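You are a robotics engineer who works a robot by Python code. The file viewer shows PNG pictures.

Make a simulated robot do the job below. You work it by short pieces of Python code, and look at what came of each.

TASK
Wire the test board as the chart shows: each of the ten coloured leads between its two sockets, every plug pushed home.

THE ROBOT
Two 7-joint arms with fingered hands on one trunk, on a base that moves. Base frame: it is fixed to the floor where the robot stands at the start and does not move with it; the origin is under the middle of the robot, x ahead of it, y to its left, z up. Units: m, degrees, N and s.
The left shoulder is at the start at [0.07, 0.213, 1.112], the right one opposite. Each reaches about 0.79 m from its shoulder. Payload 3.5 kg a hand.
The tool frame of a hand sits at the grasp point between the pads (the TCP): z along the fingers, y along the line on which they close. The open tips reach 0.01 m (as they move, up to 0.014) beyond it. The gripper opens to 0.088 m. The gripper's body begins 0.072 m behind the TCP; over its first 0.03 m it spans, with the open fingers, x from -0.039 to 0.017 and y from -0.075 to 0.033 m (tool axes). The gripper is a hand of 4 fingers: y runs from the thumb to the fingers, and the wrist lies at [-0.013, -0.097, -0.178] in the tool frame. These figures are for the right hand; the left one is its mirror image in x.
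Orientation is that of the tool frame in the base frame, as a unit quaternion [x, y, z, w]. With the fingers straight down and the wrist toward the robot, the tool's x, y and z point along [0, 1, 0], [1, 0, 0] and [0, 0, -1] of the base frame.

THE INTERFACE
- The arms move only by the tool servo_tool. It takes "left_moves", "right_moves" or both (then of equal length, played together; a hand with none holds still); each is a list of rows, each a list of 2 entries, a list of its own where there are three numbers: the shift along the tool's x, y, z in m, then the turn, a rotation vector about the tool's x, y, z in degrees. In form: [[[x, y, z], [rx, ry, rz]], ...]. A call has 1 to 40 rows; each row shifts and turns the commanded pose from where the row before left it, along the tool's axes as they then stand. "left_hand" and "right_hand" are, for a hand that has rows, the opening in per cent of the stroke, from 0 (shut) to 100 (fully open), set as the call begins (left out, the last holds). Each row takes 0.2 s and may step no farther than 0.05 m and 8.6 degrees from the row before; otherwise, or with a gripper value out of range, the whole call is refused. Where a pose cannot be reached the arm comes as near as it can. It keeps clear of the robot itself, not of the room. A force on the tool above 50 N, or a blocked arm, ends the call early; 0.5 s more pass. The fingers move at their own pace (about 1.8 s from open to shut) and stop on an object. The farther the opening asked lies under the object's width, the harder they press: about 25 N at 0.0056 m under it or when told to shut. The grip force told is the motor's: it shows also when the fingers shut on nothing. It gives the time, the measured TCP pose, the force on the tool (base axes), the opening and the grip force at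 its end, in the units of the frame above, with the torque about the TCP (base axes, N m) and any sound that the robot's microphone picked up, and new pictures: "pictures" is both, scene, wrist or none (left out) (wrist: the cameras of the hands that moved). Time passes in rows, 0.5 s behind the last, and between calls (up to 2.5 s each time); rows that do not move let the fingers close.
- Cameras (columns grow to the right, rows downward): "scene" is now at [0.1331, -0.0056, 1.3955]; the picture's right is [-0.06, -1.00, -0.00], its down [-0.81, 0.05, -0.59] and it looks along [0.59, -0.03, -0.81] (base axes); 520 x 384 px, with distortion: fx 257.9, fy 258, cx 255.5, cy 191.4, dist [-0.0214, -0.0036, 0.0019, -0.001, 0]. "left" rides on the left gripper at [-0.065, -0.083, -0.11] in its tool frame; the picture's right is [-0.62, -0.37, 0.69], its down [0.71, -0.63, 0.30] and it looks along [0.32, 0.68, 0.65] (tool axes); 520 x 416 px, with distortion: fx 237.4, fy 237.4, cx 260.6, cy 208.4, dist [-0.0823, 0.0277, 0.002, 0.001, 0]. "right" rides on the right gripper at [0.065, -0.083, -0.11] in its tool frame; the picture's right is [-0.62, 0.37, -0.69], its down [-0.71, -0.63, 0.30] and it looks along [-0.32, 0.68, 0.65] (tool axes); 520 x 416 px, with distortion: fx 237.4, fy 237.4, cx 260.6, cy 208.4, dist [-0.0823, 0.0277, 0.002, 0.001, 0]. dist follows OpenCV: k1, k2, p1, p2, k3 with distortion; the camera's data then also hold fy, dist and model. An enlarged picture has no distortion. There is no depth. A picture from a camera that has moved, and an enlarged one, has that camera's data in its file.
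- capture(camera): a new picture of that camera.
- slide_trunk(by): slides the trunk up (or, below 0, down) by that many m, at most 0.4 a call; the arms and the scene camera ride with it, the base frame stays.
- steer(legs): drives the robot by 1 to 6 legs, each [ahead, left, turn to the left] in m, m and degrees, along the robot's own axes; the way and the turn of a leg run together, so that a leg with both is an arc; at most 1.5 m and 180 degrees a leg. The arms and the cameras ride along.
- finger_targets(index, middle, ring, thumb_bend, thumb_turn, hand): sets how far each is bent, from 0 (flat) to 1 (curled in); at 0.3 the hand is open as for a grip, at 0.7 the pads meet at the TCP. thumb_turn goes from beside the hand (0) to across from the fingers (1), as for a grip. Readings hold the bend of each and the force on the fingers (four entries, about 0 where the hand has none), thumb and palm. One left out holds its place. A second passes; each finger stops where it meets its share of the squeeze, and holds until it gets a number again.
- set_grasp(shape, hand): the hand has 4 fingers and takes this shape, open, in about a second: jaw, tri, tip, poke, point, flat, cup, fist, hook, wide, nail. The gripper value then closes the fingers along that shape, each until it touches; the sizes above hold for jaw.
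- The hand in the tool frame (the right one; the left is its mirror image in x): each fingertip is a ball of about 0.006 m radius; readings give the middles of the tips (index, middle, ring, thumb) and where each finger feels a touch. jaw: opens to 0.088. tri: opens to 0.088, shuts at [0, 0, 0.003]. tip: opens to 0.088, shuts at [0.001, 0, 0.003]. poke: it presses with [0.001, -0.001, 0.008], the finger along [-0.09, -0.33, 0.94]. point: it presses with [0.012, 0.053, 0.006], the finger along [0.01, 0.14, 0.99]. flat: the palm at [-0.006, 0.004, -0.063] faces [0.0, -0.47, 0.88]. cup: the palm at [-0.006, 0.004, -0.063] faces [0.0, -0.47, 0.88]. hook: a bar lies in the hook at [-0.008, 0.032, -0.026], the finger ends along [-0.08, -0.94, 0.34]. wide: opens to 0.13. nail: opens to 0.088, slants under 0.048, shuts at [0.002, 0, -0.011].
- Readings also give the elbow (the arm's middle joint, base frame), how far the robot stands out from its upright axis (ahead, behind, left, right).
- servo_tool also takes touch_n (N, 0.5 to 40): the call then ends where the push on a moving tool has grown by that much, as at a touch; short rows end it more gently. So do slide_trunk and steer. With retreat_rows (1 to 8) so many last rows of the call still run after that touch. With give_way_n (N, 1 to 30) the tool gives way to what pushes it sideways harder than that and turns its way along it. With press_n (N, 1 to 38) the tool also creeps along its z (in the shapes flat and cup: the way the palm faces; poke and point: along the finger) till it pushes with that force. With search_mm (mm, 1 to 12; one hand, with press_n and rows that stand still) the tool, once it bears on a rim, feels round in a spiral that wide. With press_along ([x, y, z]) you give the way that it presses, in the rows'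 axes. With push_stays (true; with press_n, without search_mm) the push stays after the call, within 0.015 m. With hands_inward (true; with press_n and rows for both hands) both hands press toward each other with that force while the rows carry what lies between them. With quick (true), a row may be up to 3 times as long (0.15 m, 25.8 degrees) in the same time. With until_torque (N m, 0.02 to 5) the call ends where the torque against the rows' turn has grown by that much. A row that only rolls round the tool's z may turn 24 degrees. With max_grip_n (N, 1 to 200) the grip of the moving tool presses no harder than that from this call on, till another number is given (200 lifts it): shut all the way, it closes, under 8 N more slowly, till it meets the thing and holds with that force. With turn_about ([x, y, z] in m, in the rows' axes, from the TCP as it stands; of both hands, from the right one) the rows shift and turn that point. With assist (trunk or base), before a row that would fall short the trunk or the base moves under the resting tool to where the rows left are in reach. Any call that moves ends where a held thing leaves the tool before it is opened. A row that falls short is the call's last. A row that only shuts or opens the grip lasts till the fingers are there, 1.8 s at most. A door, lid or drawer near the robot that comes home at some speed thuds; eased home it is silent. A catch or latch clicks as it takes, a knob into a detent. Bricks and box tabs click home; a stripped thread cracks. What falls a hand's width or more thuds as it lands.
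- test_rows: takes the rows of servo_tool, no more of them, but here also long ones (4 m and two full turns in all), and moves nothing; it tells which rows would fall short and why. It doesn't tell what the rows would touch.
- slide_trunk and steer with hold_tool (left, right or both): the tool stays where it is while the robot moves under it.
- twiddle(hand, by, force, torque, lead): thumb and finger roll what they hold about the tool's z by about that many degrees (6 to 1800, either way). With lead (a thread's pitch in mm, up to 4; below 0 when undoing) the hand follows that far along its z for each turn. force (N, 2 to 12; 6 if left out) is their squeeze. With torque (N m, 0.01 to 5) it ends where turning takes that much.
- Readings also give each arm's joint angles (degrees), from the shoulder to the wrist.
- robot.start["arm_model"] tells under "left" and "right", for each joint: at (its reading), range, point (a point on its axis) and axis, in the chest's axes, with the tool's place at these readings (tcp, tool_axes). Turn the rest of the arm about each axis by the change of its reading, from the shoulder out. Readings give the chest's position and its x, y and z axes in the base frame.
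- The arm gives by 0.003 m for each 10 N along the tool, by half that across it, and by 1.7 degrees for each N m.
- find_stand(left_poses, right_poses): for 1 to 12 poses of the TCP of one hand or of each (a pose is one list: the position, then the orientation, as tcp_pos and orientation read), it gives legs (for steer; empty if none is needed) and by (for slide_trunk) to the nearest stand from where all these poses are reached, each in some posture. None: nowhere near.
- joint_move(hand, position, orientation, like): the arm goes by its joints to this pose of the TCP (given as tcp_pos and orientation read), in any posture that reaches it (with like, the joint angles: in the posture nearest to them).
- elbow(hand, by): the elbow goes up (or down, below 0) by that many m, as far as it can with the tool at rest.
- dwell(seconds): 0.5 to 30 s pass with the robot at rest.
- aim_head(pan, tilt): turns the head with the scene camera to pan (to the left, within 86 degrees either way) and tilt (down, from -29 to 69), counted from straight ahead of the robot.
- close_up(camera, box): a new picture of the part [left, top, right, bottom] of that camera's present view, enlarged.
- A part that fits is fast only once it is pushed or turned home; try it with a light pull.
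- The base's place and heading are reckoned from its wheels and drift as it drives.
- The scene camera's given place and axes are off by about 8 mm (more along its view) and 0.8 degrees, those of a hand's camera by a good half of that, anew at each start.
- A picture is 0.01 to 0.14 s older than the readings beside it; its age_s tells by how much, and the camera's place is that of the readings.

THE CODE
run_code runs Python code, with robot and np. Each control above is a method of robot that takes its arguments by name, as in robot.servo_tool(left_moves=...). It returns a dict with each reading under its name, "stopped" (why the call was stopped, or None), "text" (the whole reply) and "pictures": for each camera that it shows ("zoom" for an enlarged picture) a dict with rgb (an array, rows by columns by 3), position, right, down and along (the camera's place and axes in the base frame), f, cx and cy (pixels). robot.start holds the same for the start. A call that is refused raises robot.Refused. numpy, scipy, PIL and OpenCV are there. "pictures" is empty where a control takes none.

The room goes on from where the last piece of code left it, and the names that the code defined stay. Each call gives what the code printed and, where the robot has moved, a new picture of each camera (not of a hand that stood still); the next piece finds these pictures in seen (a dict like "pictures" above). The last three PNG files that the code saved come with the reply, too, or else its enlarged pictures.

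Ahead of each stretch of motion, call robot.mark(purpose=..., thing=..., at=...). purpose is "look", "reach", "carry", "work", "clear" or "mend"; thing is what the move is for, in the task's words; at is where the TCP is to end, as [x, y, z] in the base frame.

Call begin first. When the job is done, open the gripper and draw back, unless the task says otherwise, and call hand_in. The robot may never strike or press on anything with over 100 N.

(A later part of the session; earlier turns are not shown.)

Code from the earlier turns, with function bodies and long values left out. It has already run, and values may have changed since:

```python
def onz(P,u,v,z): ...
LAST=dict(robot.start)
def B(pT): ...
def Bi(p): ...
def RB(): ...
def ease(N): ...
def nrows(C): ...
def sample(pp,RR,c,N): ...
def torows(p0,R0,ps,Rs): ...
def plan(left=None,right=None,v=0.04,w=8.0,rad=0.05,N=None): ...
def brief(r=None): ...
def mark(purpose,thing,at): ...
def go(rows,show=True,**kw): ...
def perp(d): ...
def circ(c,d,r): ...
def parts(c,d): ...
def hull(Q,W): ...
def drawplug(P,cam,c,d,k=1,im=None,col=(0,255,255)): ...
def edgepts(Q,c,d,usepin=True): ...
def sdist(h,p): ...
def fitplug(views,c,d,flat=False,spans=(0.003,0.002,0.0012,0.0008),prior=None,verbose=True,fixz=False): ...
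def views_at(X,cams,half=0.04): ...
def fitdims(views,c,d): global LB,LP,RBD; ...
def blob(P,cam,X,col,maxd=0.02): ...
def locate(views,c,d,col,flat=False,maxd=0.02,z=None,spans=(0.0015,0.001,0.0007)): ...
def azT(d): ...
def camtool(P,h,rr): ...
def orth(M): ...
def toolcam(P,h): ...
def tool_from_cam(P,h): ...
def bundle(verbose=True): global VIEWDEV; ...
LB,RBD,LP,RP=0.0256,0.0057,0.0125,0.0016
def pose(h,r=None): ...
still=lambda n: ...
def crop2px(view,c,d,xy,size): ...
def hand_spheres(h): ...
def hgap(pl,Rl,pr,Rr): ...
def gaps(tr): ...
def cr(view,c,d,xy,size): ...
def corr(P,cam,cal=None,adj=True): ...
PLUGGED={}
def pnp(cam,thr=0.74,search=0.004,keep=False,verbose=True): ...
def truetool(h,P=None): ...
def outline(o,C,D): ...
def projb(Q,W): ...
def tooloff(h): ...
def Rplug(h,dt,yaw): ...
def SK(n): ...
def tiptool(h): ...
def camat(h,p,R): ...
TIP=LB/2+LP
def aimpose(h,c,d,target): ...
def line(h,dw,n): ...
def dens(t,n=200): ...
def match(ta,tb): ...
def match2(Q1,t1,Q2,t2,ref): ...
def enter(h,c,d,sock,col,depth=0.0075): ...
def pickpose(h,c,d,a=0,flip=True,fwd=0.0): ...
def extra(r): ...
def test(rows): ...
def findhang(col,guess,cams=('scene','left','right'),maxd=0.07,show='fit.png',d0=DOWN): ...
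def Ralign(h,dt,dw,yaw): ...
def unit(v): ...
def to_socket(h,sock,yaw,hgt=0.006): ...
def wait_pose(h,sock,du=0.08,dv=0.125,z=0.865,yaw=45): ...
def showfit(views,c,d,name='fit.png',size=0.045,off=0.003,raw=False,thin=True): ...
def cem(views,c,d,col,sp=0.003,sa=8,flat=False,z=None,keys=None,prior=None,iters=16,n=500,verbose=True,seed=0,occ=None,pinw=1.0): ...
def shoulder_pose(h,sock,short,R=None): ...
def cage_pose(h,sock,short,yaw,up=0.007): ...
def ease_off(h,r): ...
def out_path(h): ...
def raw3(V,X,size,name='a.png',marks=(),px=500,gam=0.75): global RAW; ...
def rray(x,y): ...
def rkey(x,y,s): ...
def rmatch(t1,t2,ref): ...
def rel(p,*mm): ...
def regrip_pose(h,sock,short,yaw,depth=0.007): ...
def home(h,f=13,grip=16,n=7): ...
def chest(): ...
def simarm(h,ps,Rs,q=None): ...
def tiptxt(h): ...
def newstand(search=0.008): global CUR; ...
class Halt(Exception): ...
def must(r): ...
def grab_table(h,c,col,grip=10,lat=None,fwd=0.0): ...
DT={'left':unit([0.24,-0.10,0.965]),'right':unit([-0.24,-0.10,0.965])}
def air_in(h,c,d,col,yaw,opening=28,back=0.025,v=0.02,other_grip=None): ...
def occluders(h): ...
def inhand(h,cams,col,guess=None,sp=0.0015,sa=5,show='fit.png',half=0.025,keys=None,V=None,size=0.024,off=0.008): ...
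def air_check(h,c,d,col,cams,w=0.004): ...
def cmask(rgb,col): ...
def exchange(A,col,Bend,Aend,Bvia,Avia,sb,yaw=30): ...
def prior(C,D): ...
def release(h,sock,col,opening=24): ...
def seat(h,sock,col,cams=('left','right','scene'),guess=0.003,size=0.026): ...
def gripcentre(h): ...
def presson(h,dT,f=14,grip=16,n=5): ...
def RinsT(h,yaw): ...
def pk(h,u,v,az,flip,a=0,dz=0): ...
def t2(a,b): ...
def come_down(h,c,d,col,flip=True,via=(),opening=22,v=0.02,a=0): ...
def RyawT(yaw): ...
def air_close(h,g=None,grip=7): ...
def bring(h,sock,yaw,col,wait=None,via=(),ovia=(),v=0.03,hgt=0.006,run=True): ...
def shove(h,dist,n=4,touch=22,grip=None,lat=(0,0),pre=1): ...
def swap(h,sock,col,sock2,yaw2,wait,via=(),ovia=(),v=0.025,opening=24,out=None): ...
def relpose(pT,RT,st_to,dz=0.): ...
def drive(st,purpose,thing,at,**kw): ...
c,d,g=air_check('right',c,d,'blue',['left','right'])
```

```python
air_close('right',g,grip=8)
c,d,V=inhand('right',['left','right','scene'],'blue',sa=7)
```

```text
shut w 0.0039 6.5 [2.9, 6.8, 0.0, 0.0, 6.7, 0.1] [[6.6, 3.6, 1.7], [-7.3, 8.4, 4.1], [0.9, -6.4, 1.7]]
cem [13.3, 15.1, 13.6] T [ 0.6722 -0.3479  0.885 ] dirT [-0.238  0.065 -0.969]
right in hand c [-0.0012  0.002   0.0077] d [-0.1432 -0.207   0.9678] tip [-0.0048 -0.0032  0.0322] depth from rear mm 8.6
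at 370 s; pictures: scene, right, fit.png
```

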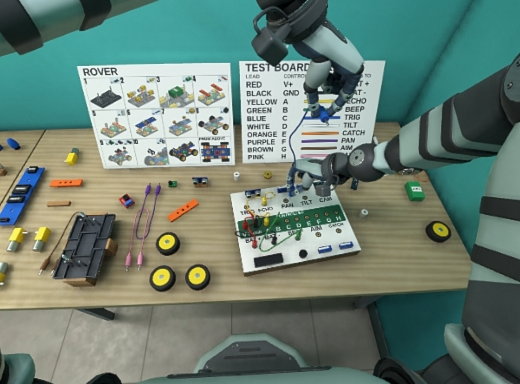

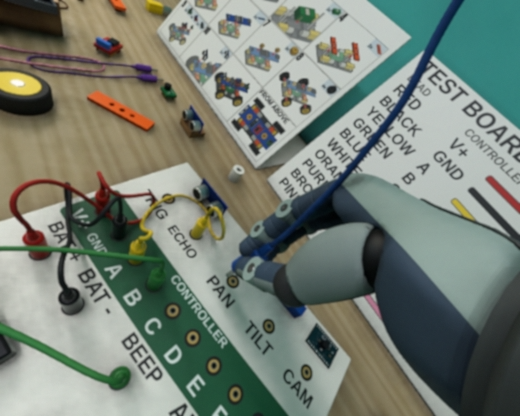

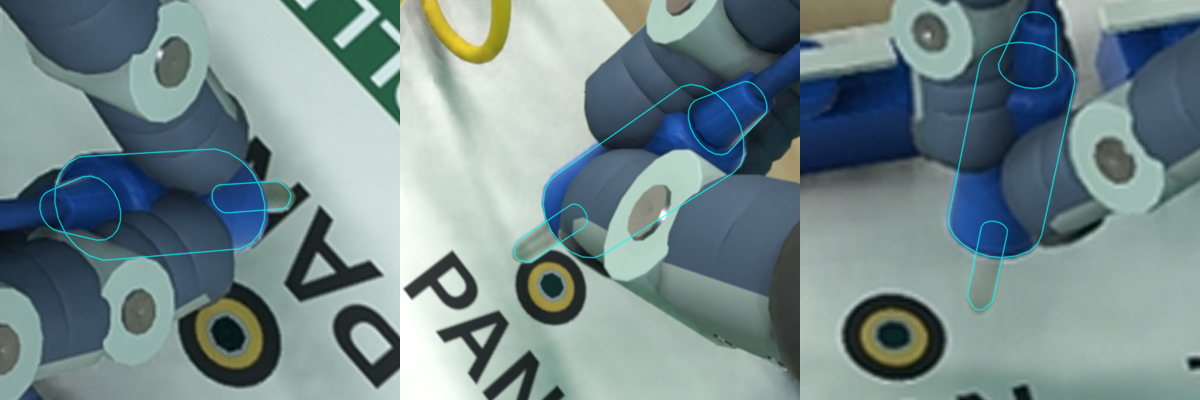

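```python
exchange('left','blue',[0.66,-0.38,1.122],[0.605,-0.265,0.995],[0.68,-0.395,0.98],[0.60,-0.23,1.09],[0.665,-0.255,0.928])
```

```text
gap 0.076 dist [0.28 0.26 0.23 0.21 0.19 0.18 0.16 0.15 0.16 0.18 0.18]
TEST: every row is in reach
right [[6.4, 4.9, 1.9], [-7.3, 8.4, 4.1], [0.9, -6.4, 1.7]] 5.5
TEST: every row is in reach
left T [ 0.6668 -0.2565  0.9282] F [-0.4, -0.6, 1.0] w 0.0801 gf 0.1 q [132.3, 13.2, 41.6, 111.0, 15.4, 2.2, -18.1] elb [0.48 0.03 1.29]
right T [ 0.6592 -0.3804  1.1232] F [-0.3, 0.5, -0.6] w 0.0039 gf 5.6 q [169.8, 9.9, -7.4, 107.0, -33.8, -33.5, -7.0] elb [ 0.33 -0.5   1.39]
right [[6.4, 4.9, 1.9], [-7.3, 8.4, 4.1], [0.9, -6.4, 1.7]]
at 378 s; pictures: scene, right, left
```

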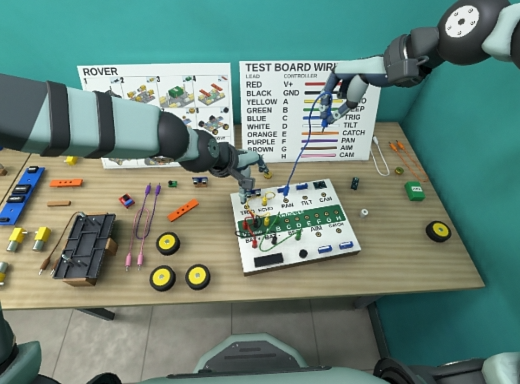

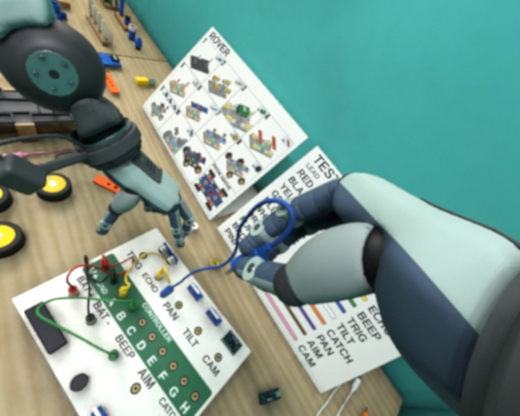

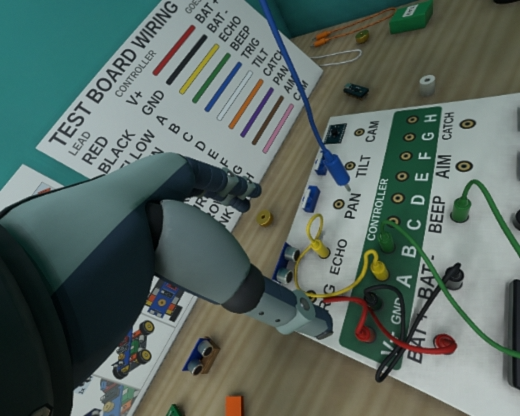

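```python
c,d,V=findhang('blue',B([0.675,-0.335,0.895]))
V2=views_at(SK('TRIG')+[0,0,0.005],['scene','left','right'],half=0.05)
raw3(V2,SK('TRIG')+[0,0,0.005],0.045,'a.png',marks=[SK('TRIG')],px=480)
```

```text
blob [ 0.6697 -0.3323  0.8958] miss [3.1 1.9 1.6]
cem [22.2, 31.1, 19.8] T [ 0.6693 -0.3345  0.8934] dirT [-0.143  0.07  -0.987]
at 379 s; pictures: fit.png, a.png
```

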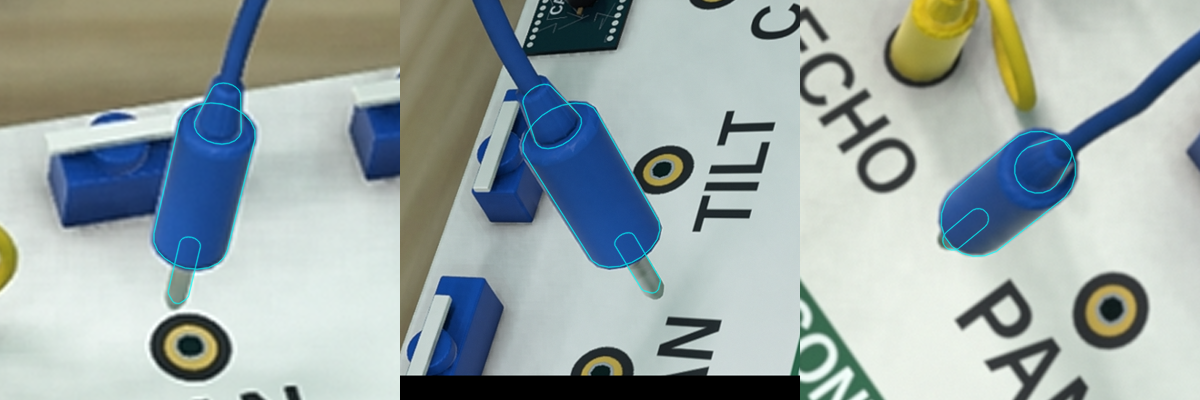

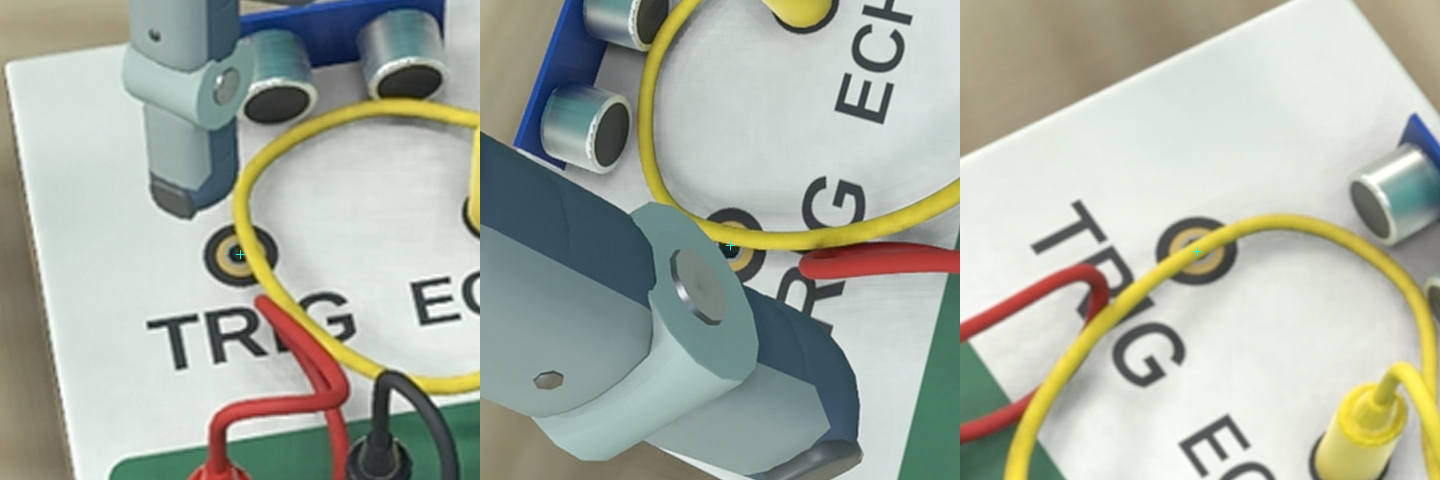

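```python
ts=[(460,113),(400,105),(340,113),(285,138),(250,175),(240,205),(247,245),(272,290),(310,335),(360,372),(420,387),(475,383)]
tr_=[(1022,470),(1035,410),(1075,345),(1120,305),(1160,277),(1200,250),(1240,228),(1280,220),(1330,230),(1380,260),(1415,300)]
tl=[(665,25),(648,80),(647,140),(660,190),(700,228),(740,238),(790,242),(850,235),(900,220),(950,195)]
rmatch(ts,tl,SK('TRIG'));rmatch(ts,tr_,SK('TRIG'))
print('red');rmatch([(260,300),(290,330),(330,370),(342,390)],[(805,265),(850,258),(900,258)],SK('TRIG'))
```

```text
[ 37. -34.  -7.] 0.1 | [ 28. -21.   5.] 0.1 | [ 21. -10.   8.] 0.2 | [17. -3.  1.] 0.1 | [-2. -0. 19.] 0.0 | [-4. -2.  6.] 0.0 | [-13.  -6.   8.] 0.0 | [-23. -12.   8.] 0.1 | [-77.  -9. 159.] 0.1 | [-82. -11. 168.] 0.1 | 
[-44. -33.  25.] 0.0 | [-38. -23.  19.] 0.2 | [-28. -13.  15.] 0.1 | [-18.  -8.  10.] 0.2 | [-29. -33.  90.] 0.1 | [-0. -1.  4.] 0.0 | [ -8. -20.  59.] 0.1 | [14. -2.  5.] 0.0 | [20. -9.  8.] 0.1 | [ 27. -17.   3.] 0.0 | [ 29. -27.   4.] 0.0 | 
red
[-21.  -4.  17.] 0.0 | [-28.  -8.  19.] 0.0 | [-38. -11.  30.] 0.0 |
at 379 s; pictures: none, as the robot has not moved
```

```python
c,d,V=findhang('blue',c,show=None)
Rg=air_in('left',c,d,'blue',-30)
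c,d,g=air_check('left',c,d,'blue',['left','right'])
```

```text
blob [ 0.6696 -0.3323  0.8961] miss [3.2 1.9 1.7]
cem [22.3, 30.8, 19.1] T [ 0.6693 -0.3344  0.8937] dirT [-0.147  0.075 -0.986]
rows 8 gap 0.09
TEST: every row is in reach
cem [23.2, 18.8] T [ 0.6716 -0.3381  0.8939] dirT [-0.155  0.064 -0.986]
moved mm [ 3.3 -2.9  0.2] grip point in tool mm [-2.7  3.8  2.6] d [ 0.2588 -0.0991  0.9608] tips [[-6.8, 19.0, 2.7], [6.5, 18.3, 3.4], [0.4, -18.8, 2.0]]
at 381 s; pictures: scene, left, fit.png
```

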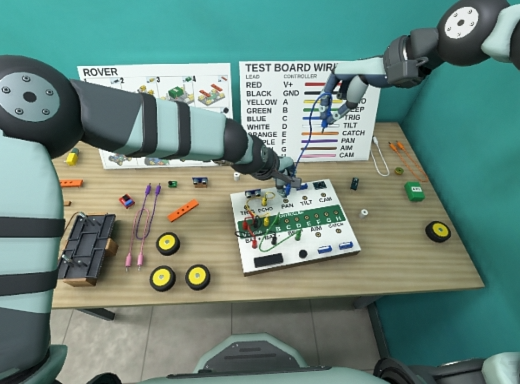

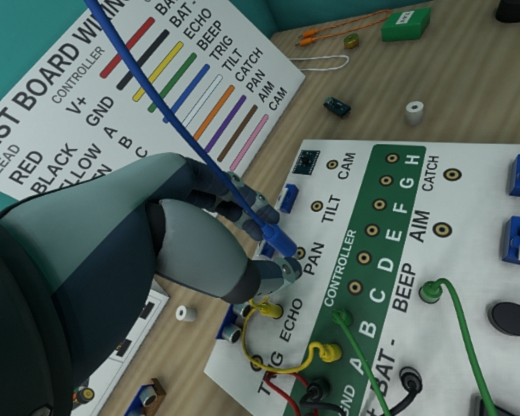

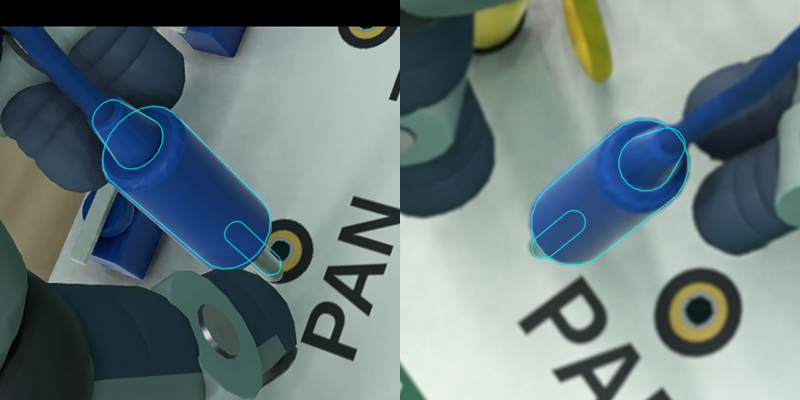

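```python
air_close('left',g,grip=8)
bring('right','C',25,'blue',wait=wait_pose('left','C',du=0.08,dv=0.135,z=0.885),via=[[0.655,-0.39,1.0],[0.642,-0.35,0.89]],ovia=[[0.70,-0.25,0.91]])
```

```text
shut w 0.0072 8.2 [5.0, 2.1, 0.0, 0.1, 5.4, 0.1] [[-7.2, 10.5, 3.1], [7.9, 3.8, 1.6], [0.4, -7.8, 1.3]]
13 gap 0.083 dist [0.22, 0.21, 0.19, 0.17, 0.15, 0.14, 0.13, 0.13, 0.14, 0.14, 0.16, 0.16, 0.17]
TEST: every row is in reach
left T [ 0.7176 -0.2057  0.8867] F [0.0, 0.4, 0.0] w 0.0058 gf 8.2 q [123.7, 18.6, 32.3, 101.2, 0.7, -2.5, -46.4] elb [0.5  0.06 1.24]
right T [ 0.6378 -0.3434  0.8352] F [-1.1, -0.5, -0.7] w 0.0036 gf 5.0 q [127.9, 7.0, -2.1, 129.0, -35.2, 37.0, -42.7] elb [ 0.5  -0.49  1.27]
[[-7.9, 10.0, 2.8], [7.9, 3.8, 1.6], [0.4, -7.8, 1.3]] [[6.4, 4.9, 1.9], [-7.3, 8.4, 4.1], [0.9, -6.4, 1.7]]
at 387 s; pictures: scene, right, left
```

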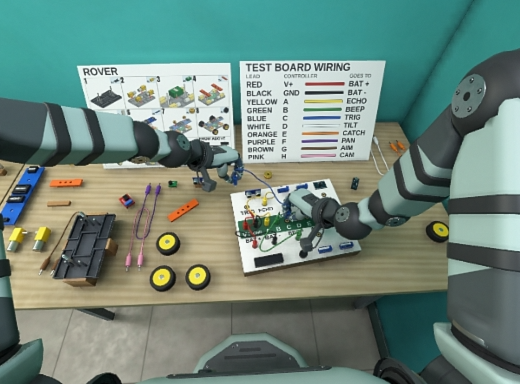

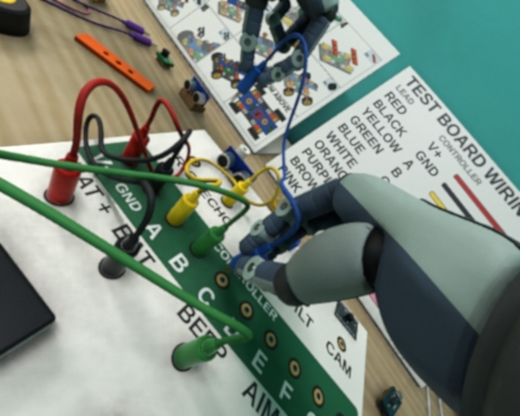

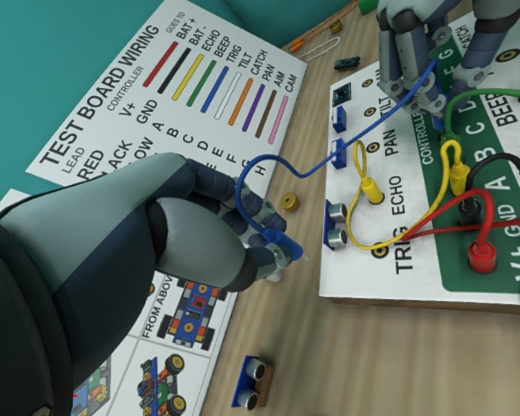

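```python
c,d,V=inhand('right',['left','right','scene'],'blue',sa=7)
print('tip',Bi(c+d*TIP),'sock',Bi(SK('C')))
raw3(V,c+d*(TIP-0.008),0.02,'a.png',marks=[c+d*TIP,SK('C')],gam=0.6,px=480)
```

```text
cem [18.8, 14.6, 9.4] T [ 0.6406 -0.3403  0.8274] dirT [ 0.045  0.079 -0.996]
right in hand c [0.0003 0.0021 0.0074] d [-0.0922 -0.1375  0.9862] tip [-0.0021 -0.0014  0.0323] depth from rear mm 8.8
tip [ 0.6417 -0.3383  0.8022] sock [ 0.6399 -0.3423  0.7965]
at 387 s; pictures: fit.png, a.png
```

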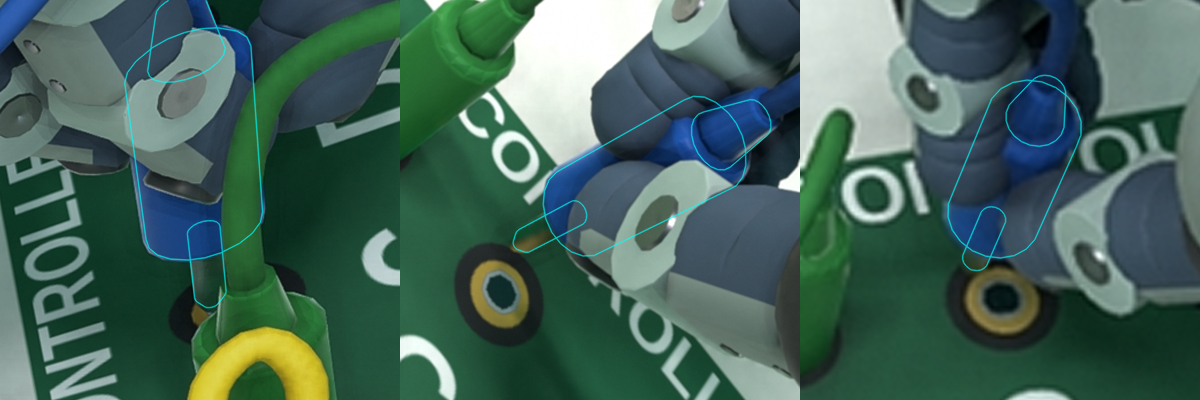

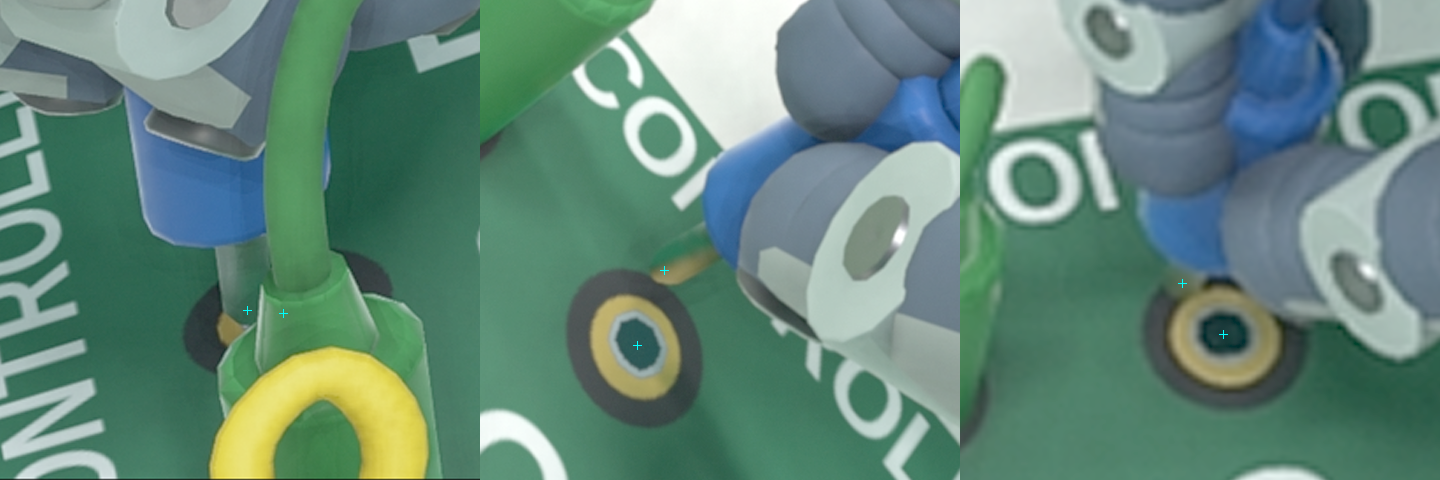

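```python
def plug_in(h,c,d,sock,col,extra_=0.008,grip=15):
    sunk,pg=enter(h,c,d,sock,col)
    if sunk>0.004:
        ok=shove(h,LP-sunk+extra_,n=5,grip=grip,pre=2);print('snap',ok);return ok
    print('did not enter');return False
ok=plug_in('right',c,d,'C','blue')
```

```text
rows 8 tip depth mm 8.1 F [1.3, -0.2, 1.7]
moved [-0.1 -0.5 -4.2] F [-1.6 -3.6 17.3] [[8.0, 5.1, 2.5], [-7.3, 8.4, 4.1], [2.7, -4.1, 1.6]] [8.8, 16.4, 0.0, 0.1, 17.9, 0.0]
snap False
at 390 s; pictures: scene, right
```

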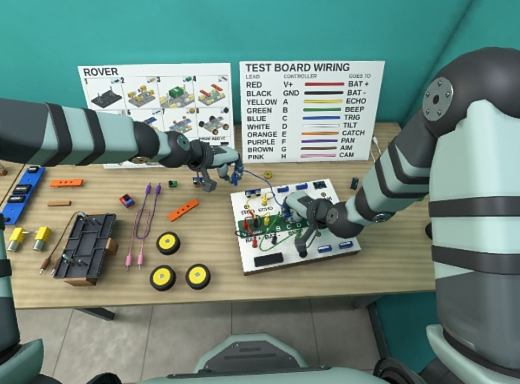

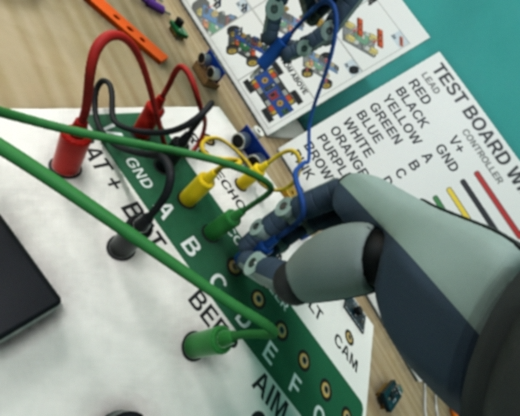

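```python
c,d,V=seat('right','C','blue')
g,rr=gripcentre('right');print(g,rr)
for nm,(p,R) in(('true',truetool('right')),('pose',pose('right'))):
    print(nm,np.round((Bi(p+R@g)-Bi(SK('C')))*1000,1))
print(LAST['right_torque'],LAST['right_touch'])
```

```text
cem [13.6, 10.7, 6.9] T [ 0.6417 -0.3404  0.8157] dirT [-0.08  -0.069 -0.994]
short mm 6.4 lean deg 6.1
[-0.0003  0.0038  0.0027] 0.008429416581722637
true [ 1.4 -0.  19.1]
pose [ 1.1 -1.1 18.9]
[0.08, -0.13, -0.01] [[0.006, 0.0067, 0.0077], [-0.0046, 0.008, 0.0084], None, [0.0018, 0.0003, 0.0024]]
at 390 s; pictures: fit.png
```

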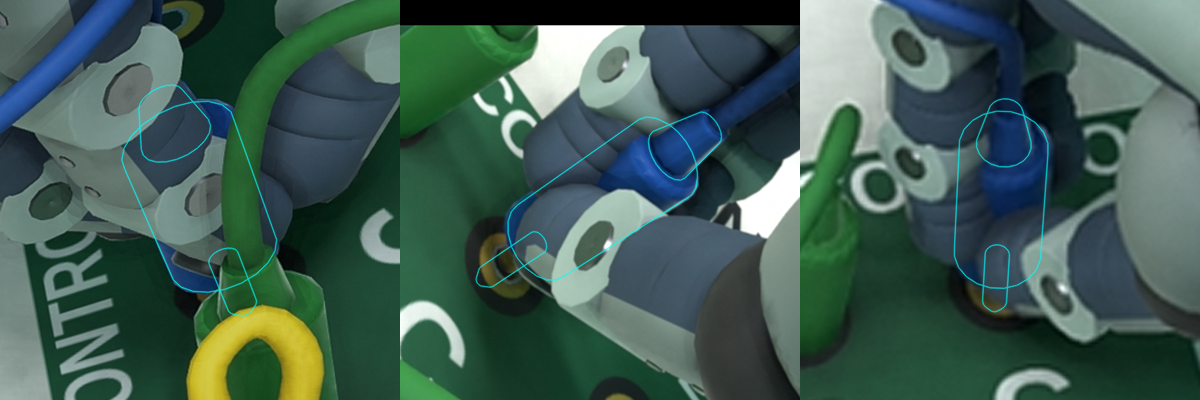

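```python
mark('mend','blue lead',pose('right')[0])
ease_off('right',LAST)
r=go({'right_moves':still(3)},show=False,right_hand=20)
c,d,V=seat('right','C','blue',guess=0.006)
print(tiptxt('right'))
```

```text
eased F [0.5, -2.3, -2.4]
cem [21.9, 23.9, 16.0] T [ 0.6395 -0.3415  0.8162] dirT [ 0.002 -0.018 -1.   ]
short mm 6.8 lean deg 1.0
[[7.2, 15.5, 3.9], [-7.0, 14.9, 3.5], [0.1, -15.8, 2.7]]
at 393 s; pictures: scene, right, fit.png
```

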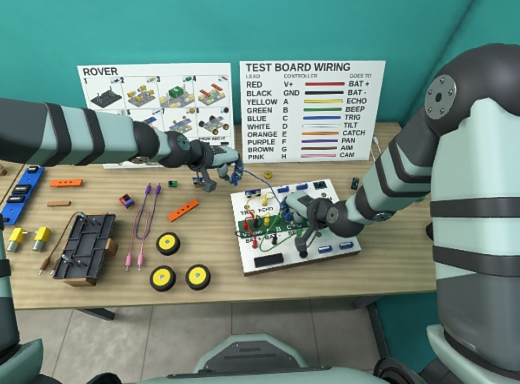

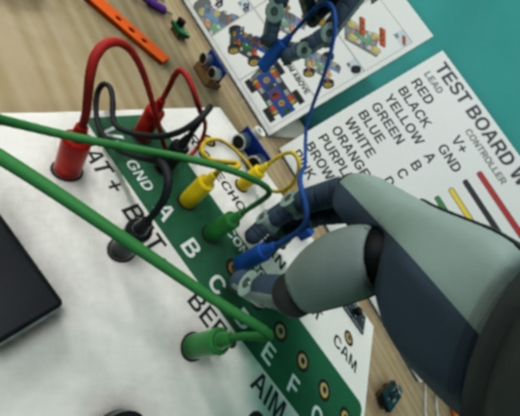

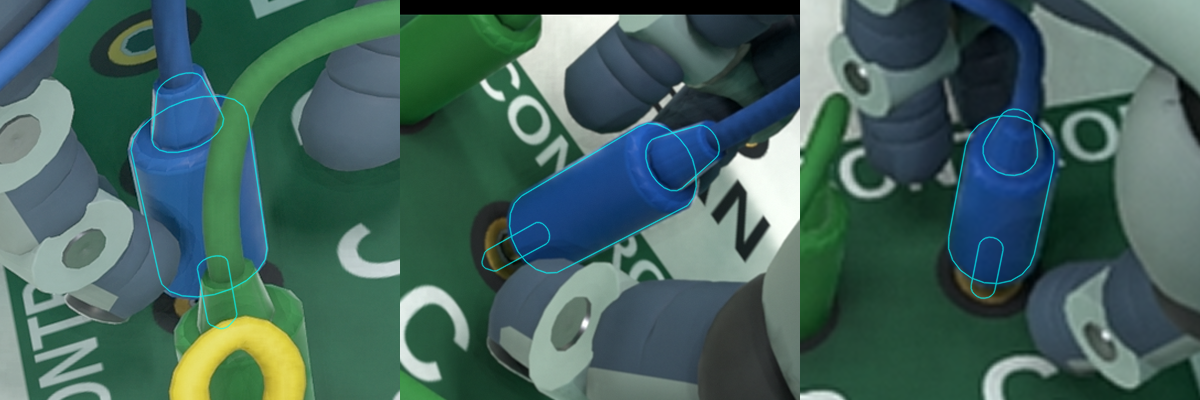

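```python
def regrip_home(h,sock,short,yaw,col,grip=14):
    pg,Rg=regrip_pose(h,sock,short,yaw)
    print(np.round((Bi(pg)-Bi(pose(h)[0]))*1000,1))
    rows,tr=plan(**{h:[(pg,Rg)]},v=0.004)
    mark('mend',col+' lead',pg)
    must(go(rows,show=False))
    r=go({h+'_moves':still(1)},show=False,max_grip_n=grip,**{h+'_hand':0})
    r=go({h+'_moves':still(2)},show=False)
    print(tiptxt(h),r[h+'_finger forces'],r[h+'_contact_force'],gripcentre(h))
    mark('work',col+' lead',pg-[0,0,short])
    ok=shove(h,short+0.008,n=5,pre=0);print('snap',ok);return ok
ok=regrip_home('right','C',0.0068,25,'blue')
```

```text
[1.5 0.2 5.1]
[[7.4, 10.3, 4.3], [-6.9, 6.2, 3.9], [0.9, -7.1, 3.2]] [10.3, 15.0, 0.1, 0.0, 14.1, 0.0] [2.5, -1.7, 0.4] (array([0.0019, 0.0024, 0.0038]), np.float64(0.00957592552583765))
>> heard: snap
moved [-0.3 -2.3 -7.6] F [ 0.2 -5.6 16.5] [[8.3, 8.9, 4.4], [-6.9, 6.6, 2.9], [0.9, -7.1, 3.2]] [9.6, 15.8, 0.1, 0.0, 19.3, 0.0]
snap True
at 397 s; pictures: scene, right
```

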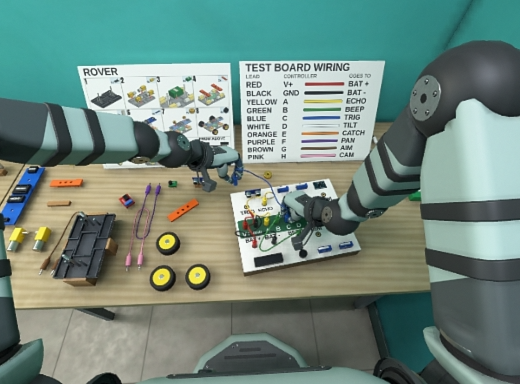

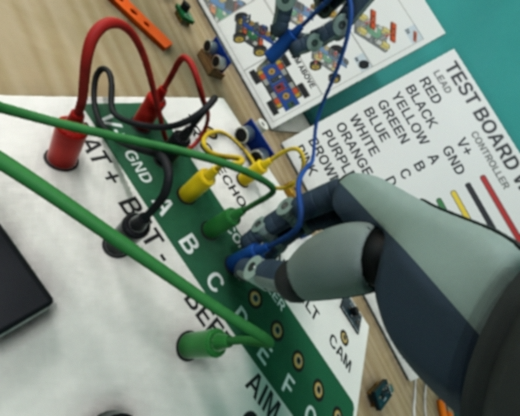

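```python
def swap(h,sock,col,sock2,yaw2,wait,via=(),ovia=(),v=0.025,opening=22,out=None,off=(0,0,0)):
    """h lets go at sock and goes to wait; the other hand brings its plug over sock2"""
    o='left' if h=='right' else 'right'
    if sock not in PLUGGED: release(h,sock,col)
    pre,Ri=to_socket(o,sock2,yaw2);pre=pre+RB()@np.array(off);wp,Rw=wait;po,Ro=pose(o)
    rows,tr=plan(**{h:(out or out_path(h))+[(B(x),Rw) for x in ovia]+[(wp,Rw)],o:[(B(x),Ri) for x in via]+[(pre+[0,0,0.03],Ri),(pre,Ri)]},v=v,rad=0.025)
    n=len(rows[h+'_moves'])
    rows[h+'_moves']=still(2)+rows[h+'_moves']+still(2);rows[o+'_moves']=still(4)+rows[o+'_moves']
    t2={h:([pose(h)[0]]*2+list(tr[h][0])+[tr[h][0][-1]]*2,[pose(h)[1]]*2+list(tr[h][1])+[tr[h][1][-1]]*2),o:([po]*4+list(tr[o][0]),[Ro]*4+list(tr[o][1]))}
    G=gaps(t2);print(n,'gap',np.round(G.min(),3));assert test(rows) and G.min()>0.02
    mark('carry',col+' lead',pre)
    must(go(rows,**{h+'_hand':opening}));print(tiptxt(o))
ci,di,Vi=inhand('left',['left','right','scene'],'blue',sa=7)
swap('right','C','blue','TRIG',-50,wait_pose('right','TRIG',du=0.06,dv=0.15,z=0.89),off=(0,0.012,0))
```

```text
cem [20.2, 24.9, 14.6] T [ 0.7162 -0.2093  0.8765] dirT [-0.064 -0.009 -0.998]
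left in hand c [-0.002  -0.      0.0091] d [ 0.0877 -0.1409  0.9861] tip [ 0.0002 -0.0036  0.0341] depth from rear mm 6.4
eased F [2.3, -3.4, 0.8]
10 gap 0.111
TEST: every row is in reach
left T [ 0.6866 -0.2215  0.837 ] F [0.7, 0.4, -0.6] w 0.0048 gf 5.8 q [118.0, 16.7, 30.5, 106.1, -4.4, 8.1, -54.5] elb [0.52 0.05 1.22]
right T [ 0.745  -0.3857  0.8898] F [-0.6, -0.2, 0.1] w 0.0189 gf 0.1 q [129.4, 11.0, -5.7, 95.9, -37.4, -7.0, -41.9] elb [ 0.49 -0.51  1.27]
[[-7.4, 9.4, 2.9], [6.9, 3.9, 3.0], [-0.7, -9.0, 2.0]]
at 402 s; pictures: scene, right, left, fit.png
```

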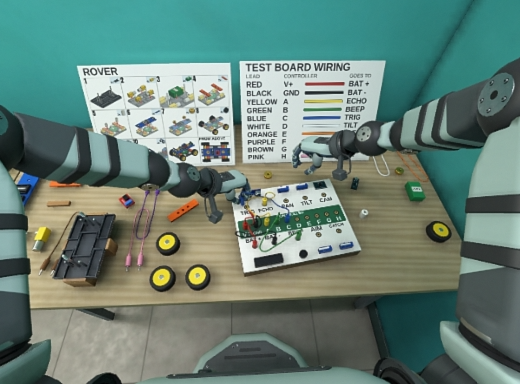

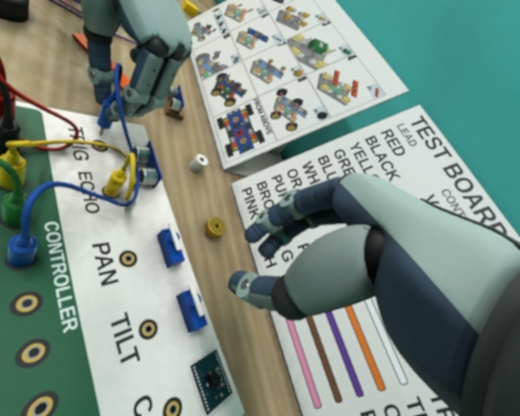

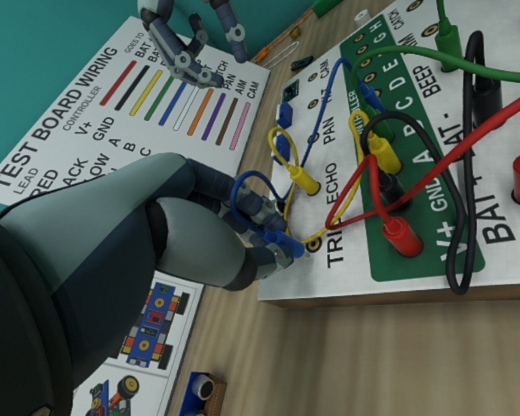

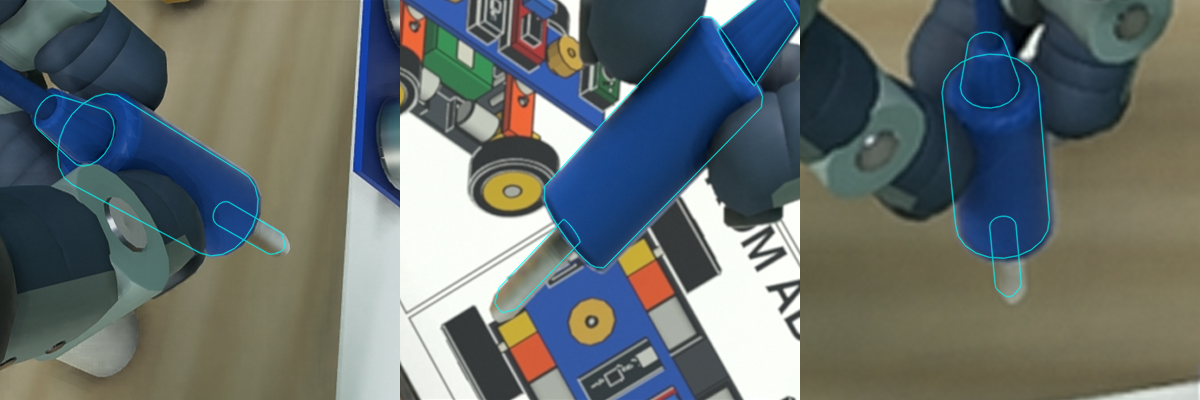

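```python
c,d,V=inhand('left',['left','right','scene'],'blue',sa=5)
print('tip',np.round((Bi(c+d*TIP)-Bi(SK('TRIG')))*1000,1))
V2=views_at(SK('TRIG')+[0,0,0.008],['scene','left','right'],half=0.045)
raw3(V2,SK('TRIG')+[0,0,0.008],0.04,'a.png',marks=[SK('TRIG'),c+d*TIP],px=500)
```

```text
cem [13.1, 15.9, 9.2] T [ 0.6865 -0.2245  0.8262] dirT [ 0.038 -0.046 -0.998]
left in hand c [-0.0017  0.0005  0.0095] d [ 0.0871 -0.0771  0.9932] tip [ 0.0005 -0.0014  0.0346] depth from rear mm 6.3
tip [ 0.7 10.8  4.4]
at 402 s; pictures: fit.png, a.png
```

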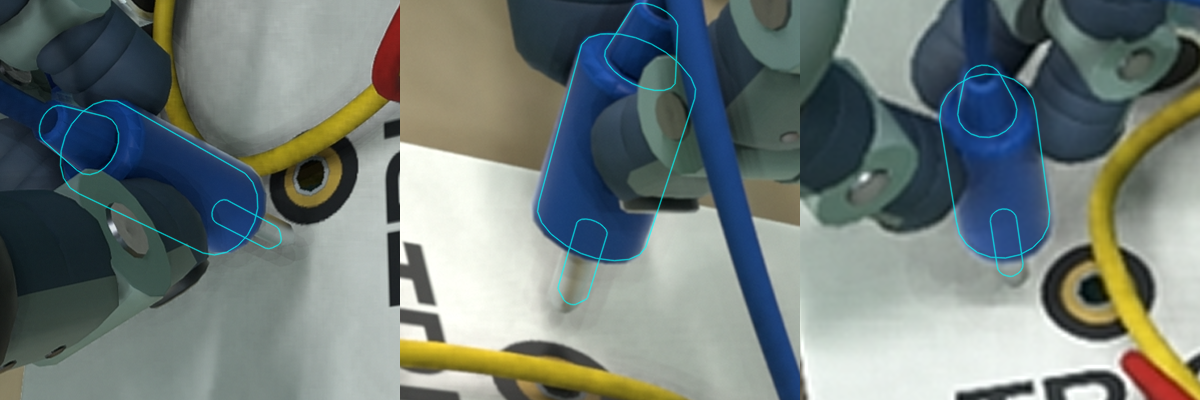

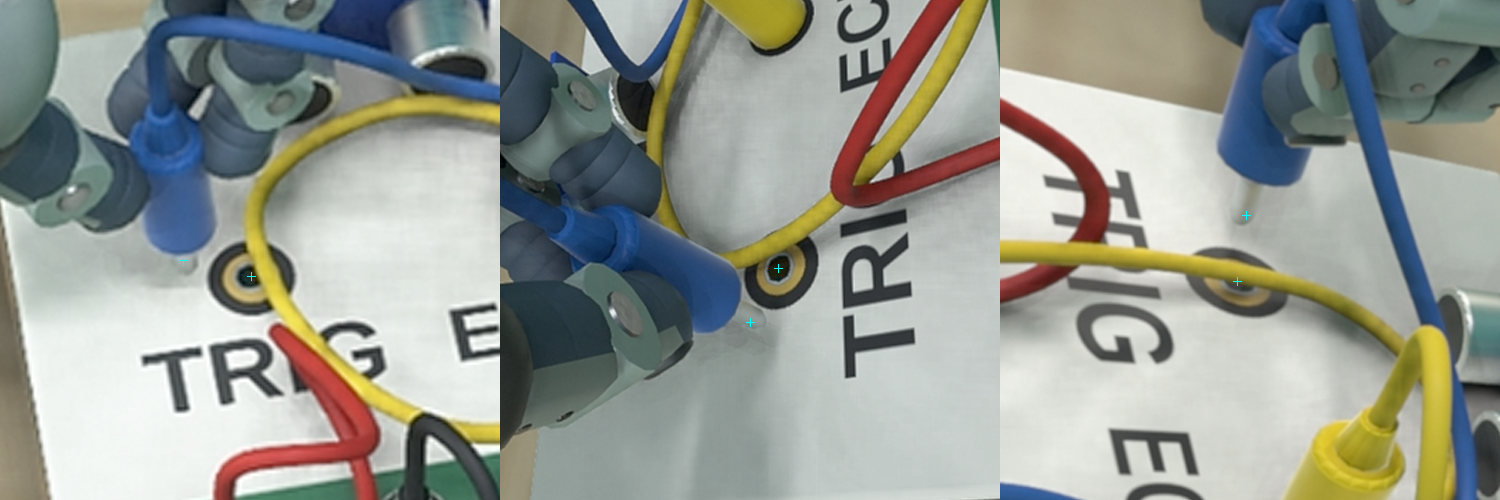

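```python
c,d,V=inhand('left',None,'blue',V=V2,keys=[rkey(187,270,TIP),rkey(761,320,TIP),rkey(1241,222,TIP)],sp=0.001,sa=3)
print('tip',np.round((Bi(c+d*TIP)-Bi(SK('TRIG')))*1000,1))
def tippath(h,c,d,sock,pts,v=0.006,rad=0.002):
    wps=[aimpose(h,c,d,SK(sock)+RB()@np.array(q)/1000.) for q in pts]
    return plan(**{h:wps},v=v,rad=rad)
rows,tr=tippath('left',c,d,'TRIG',[(0,7,1.3),(-1,-17,1.3),(0,-4,1.8),(0,0,3.5)])
print(len(rows['left_moves']));assert test(rows)
mark('work','blue lead',tr['left'][0][-1])
r=go(rows,touch_n=4)
```

```text
cem [7.9, 12.1, 7.6] T [ 0.687  -0.2248  0.8253] dirT [-0.015 -0.068 -0.998]
left in hand c [-0.0014  0.0009  0.0105] d [ 0.0327 -0.0953  0.9949] tip [-0.0005 -0.0015  0.0357] depth from rear mm 5.3
tip [-0.2 10.   3.5]
11
TEST: every row is in reach
left T [ 0.688  -0.2335  0.8369] F [0.0, 0.1, -0.5] w 0.0065 gf 6.3 q [119.4, 12.1, 31.7, 105.9, -0.2, 9.9, -51.3] elb [0.52 0.03 1.23]
right T [ 0.745  -0.3858  0.8899] F [-0.1, 0.5, 0.2] w 0.0189 gf 0.0 q [129.4, 11.0, -5.7, 95.9, -37.4, -7.0, -41.9] elb [ 0.49 -0.51  1.27]
at 405 s; pictures: scene, left, fit.png
```

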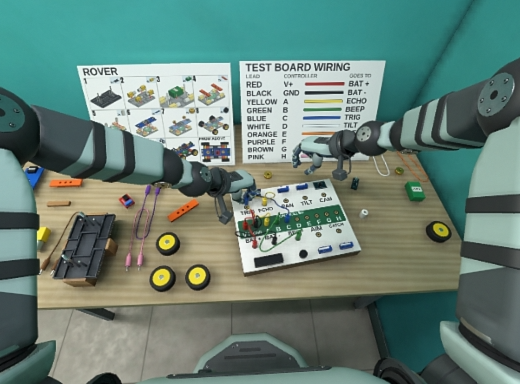

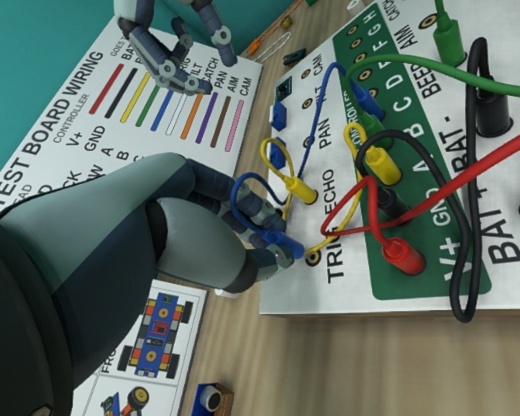

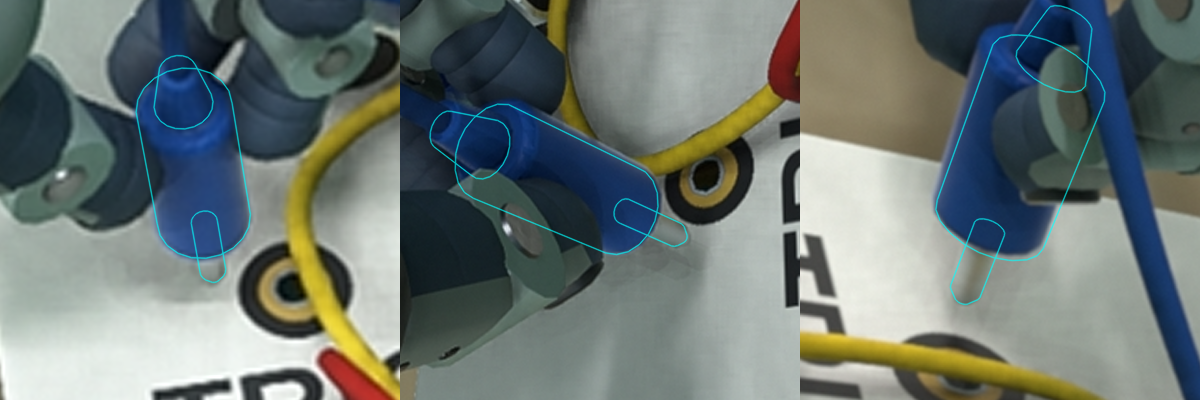

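```python
c,d,V=inhand('left',['left','right','scene'],'blue',sa=4)
print('tip',np.round((Bi(c+d*TIP)-Bi(SK('TRIG')))*1000,1))
V2=views_at(SK('TRIG')+[0,0,0.008],['scene','left','right'],half=0.045)
raw3(V2,SK('TRIG')+[0,0,0.008],0.04,'a.png',marks=[SK('TRIG'),c+d*TIP],px=500)
```

```text
cem [16.3, 13.8, 6.7] T [ 0.6864 -0.2355  0.8268] dirT [ 0.037  0.034 -0.999]
left in hand c [-0.0014 -0.      0.0095] d [ 0.0787 -0.1036  0.9915] tip [ 0.0006 -0.0027  0.0346] depth from rear mm 6.2
tip [0.6 1.9 5. ]
at 405 s; pictures: fit.png, a.png
```

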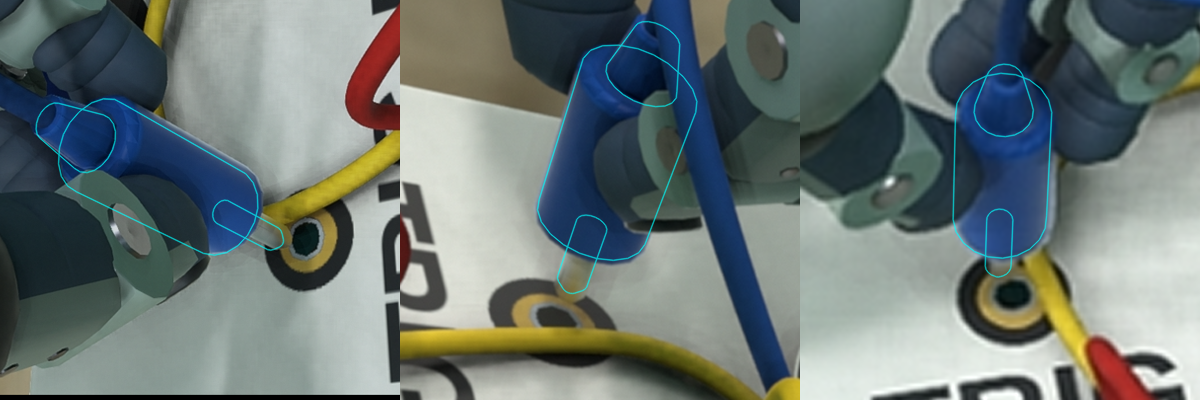

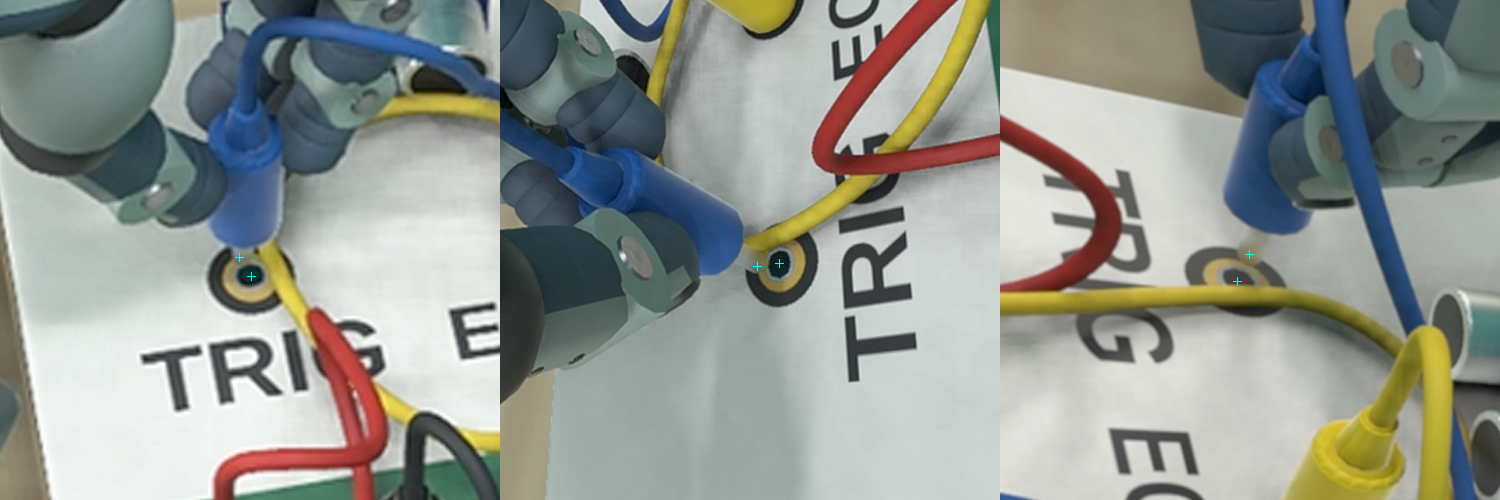

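```python
print('cord',[np.round((Bi(onz(RAW[0][2][0],*rkey(x,y,0)[2],0.7982))-Bi(SK('TRIG')))*1000,1) for x,y in[(1180,295),(1240,296),(1300,298),(1360,325)]])
c,d,V=inhand('left',None,'blue',V=V2,keys=[rkey(761,266,TIP),rkey(1246,259,TIP)],sp=0.001,sa=3,show=None)
print('tip',np.round((Bi(c+d*TIP)-Bi(SK('TRIG')))*1000,1))
p0,R0=pose('left');tip0=c+d*TIP
pts=[(0,1.5,2.5),(0,1,0.7),(0,-3,0.6),(0,-8,0.6),(0,-13,0.6),(0,-18,0.6),(0,-18,0.6),(0,-12,1.5),(0,-5,3),(0,0,3.5)]
ps=[p0+SK('TRIG')+RB()@np.array(q)/1000.-tip0 for q in pts]
rows={'left_moves':torows(p0,R0,ps,[R0]*len(ps))}
mark('work','blue lead',ps[-1])
r=go(rows,touch_n=4)
c,d,V=inhand('left',['left','right','scene'],'blue',sa=4,show=None)
print('tip',np.round((Bi(c+d*TIP)-Bi(SK('TRIG')))*1000,1))
V2=views_at(SK('TRIG')+[0,0,0.008],['scene','left','right'],half=0.045)
raw3(V2,SK('TRIG')+[0,0,0.008],0.04,'a.png',marks=[SK('TRIG'),c+d*TIP],px=500)
```

```text
cord [array([-8.1, -6.8,  1.7]), array([-0.1, -4.4,  1.7]), array([ 8.3, -2. ,  1.7]), array([17. , -5. ,  1.7])]
cem [8.3, 15.1, 11.2] T [ 0.6866 -0.2356  0.8268] dirT [ 0.017  0.024 -1.   ]
left in hand c [-0.0013  0.0001  0.0096] d [ 0.0566 -0.109   0.9924] tip [ 0.0001 -0.0026  0.0347] depth from rear mm 6.1
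tip [0.3 1.5 4.9]
left T [ 0.6869 -0.2352  0.8342] F [1.1, -0.1, -0.5] w 0.0071 gf 5.5 q [119.4, 11.8, 31.5, 106.0, -0.5, 10.2, -51.2] elb [0.52 0.02 1.23]
right T [ 0.745  -0.3857  0.8899] F [-0.3, -1.2, 0.3] w 0.0189 gf 0.0 q [129.4, 11.0, -5.7, 95.9, -37.4, -7.0, -41.9] elb [ 0.49 -0.51  1.27]
cem [17.4, 13.1, 9.2] T [ 0.6854 -0.236   0.8258] dirT [ 0.034  0.064 -0.997]
left in hand c [-0.0014 -0.0002  0.0093] d [ 0.0943 -0.1271  0.9874] tip [ 0.0009 -0.0034  0.0343] depth from rear mm 6.5
tip [-0.5  2.1  4. ]
at 407 s; pictures: scene, a.png
```

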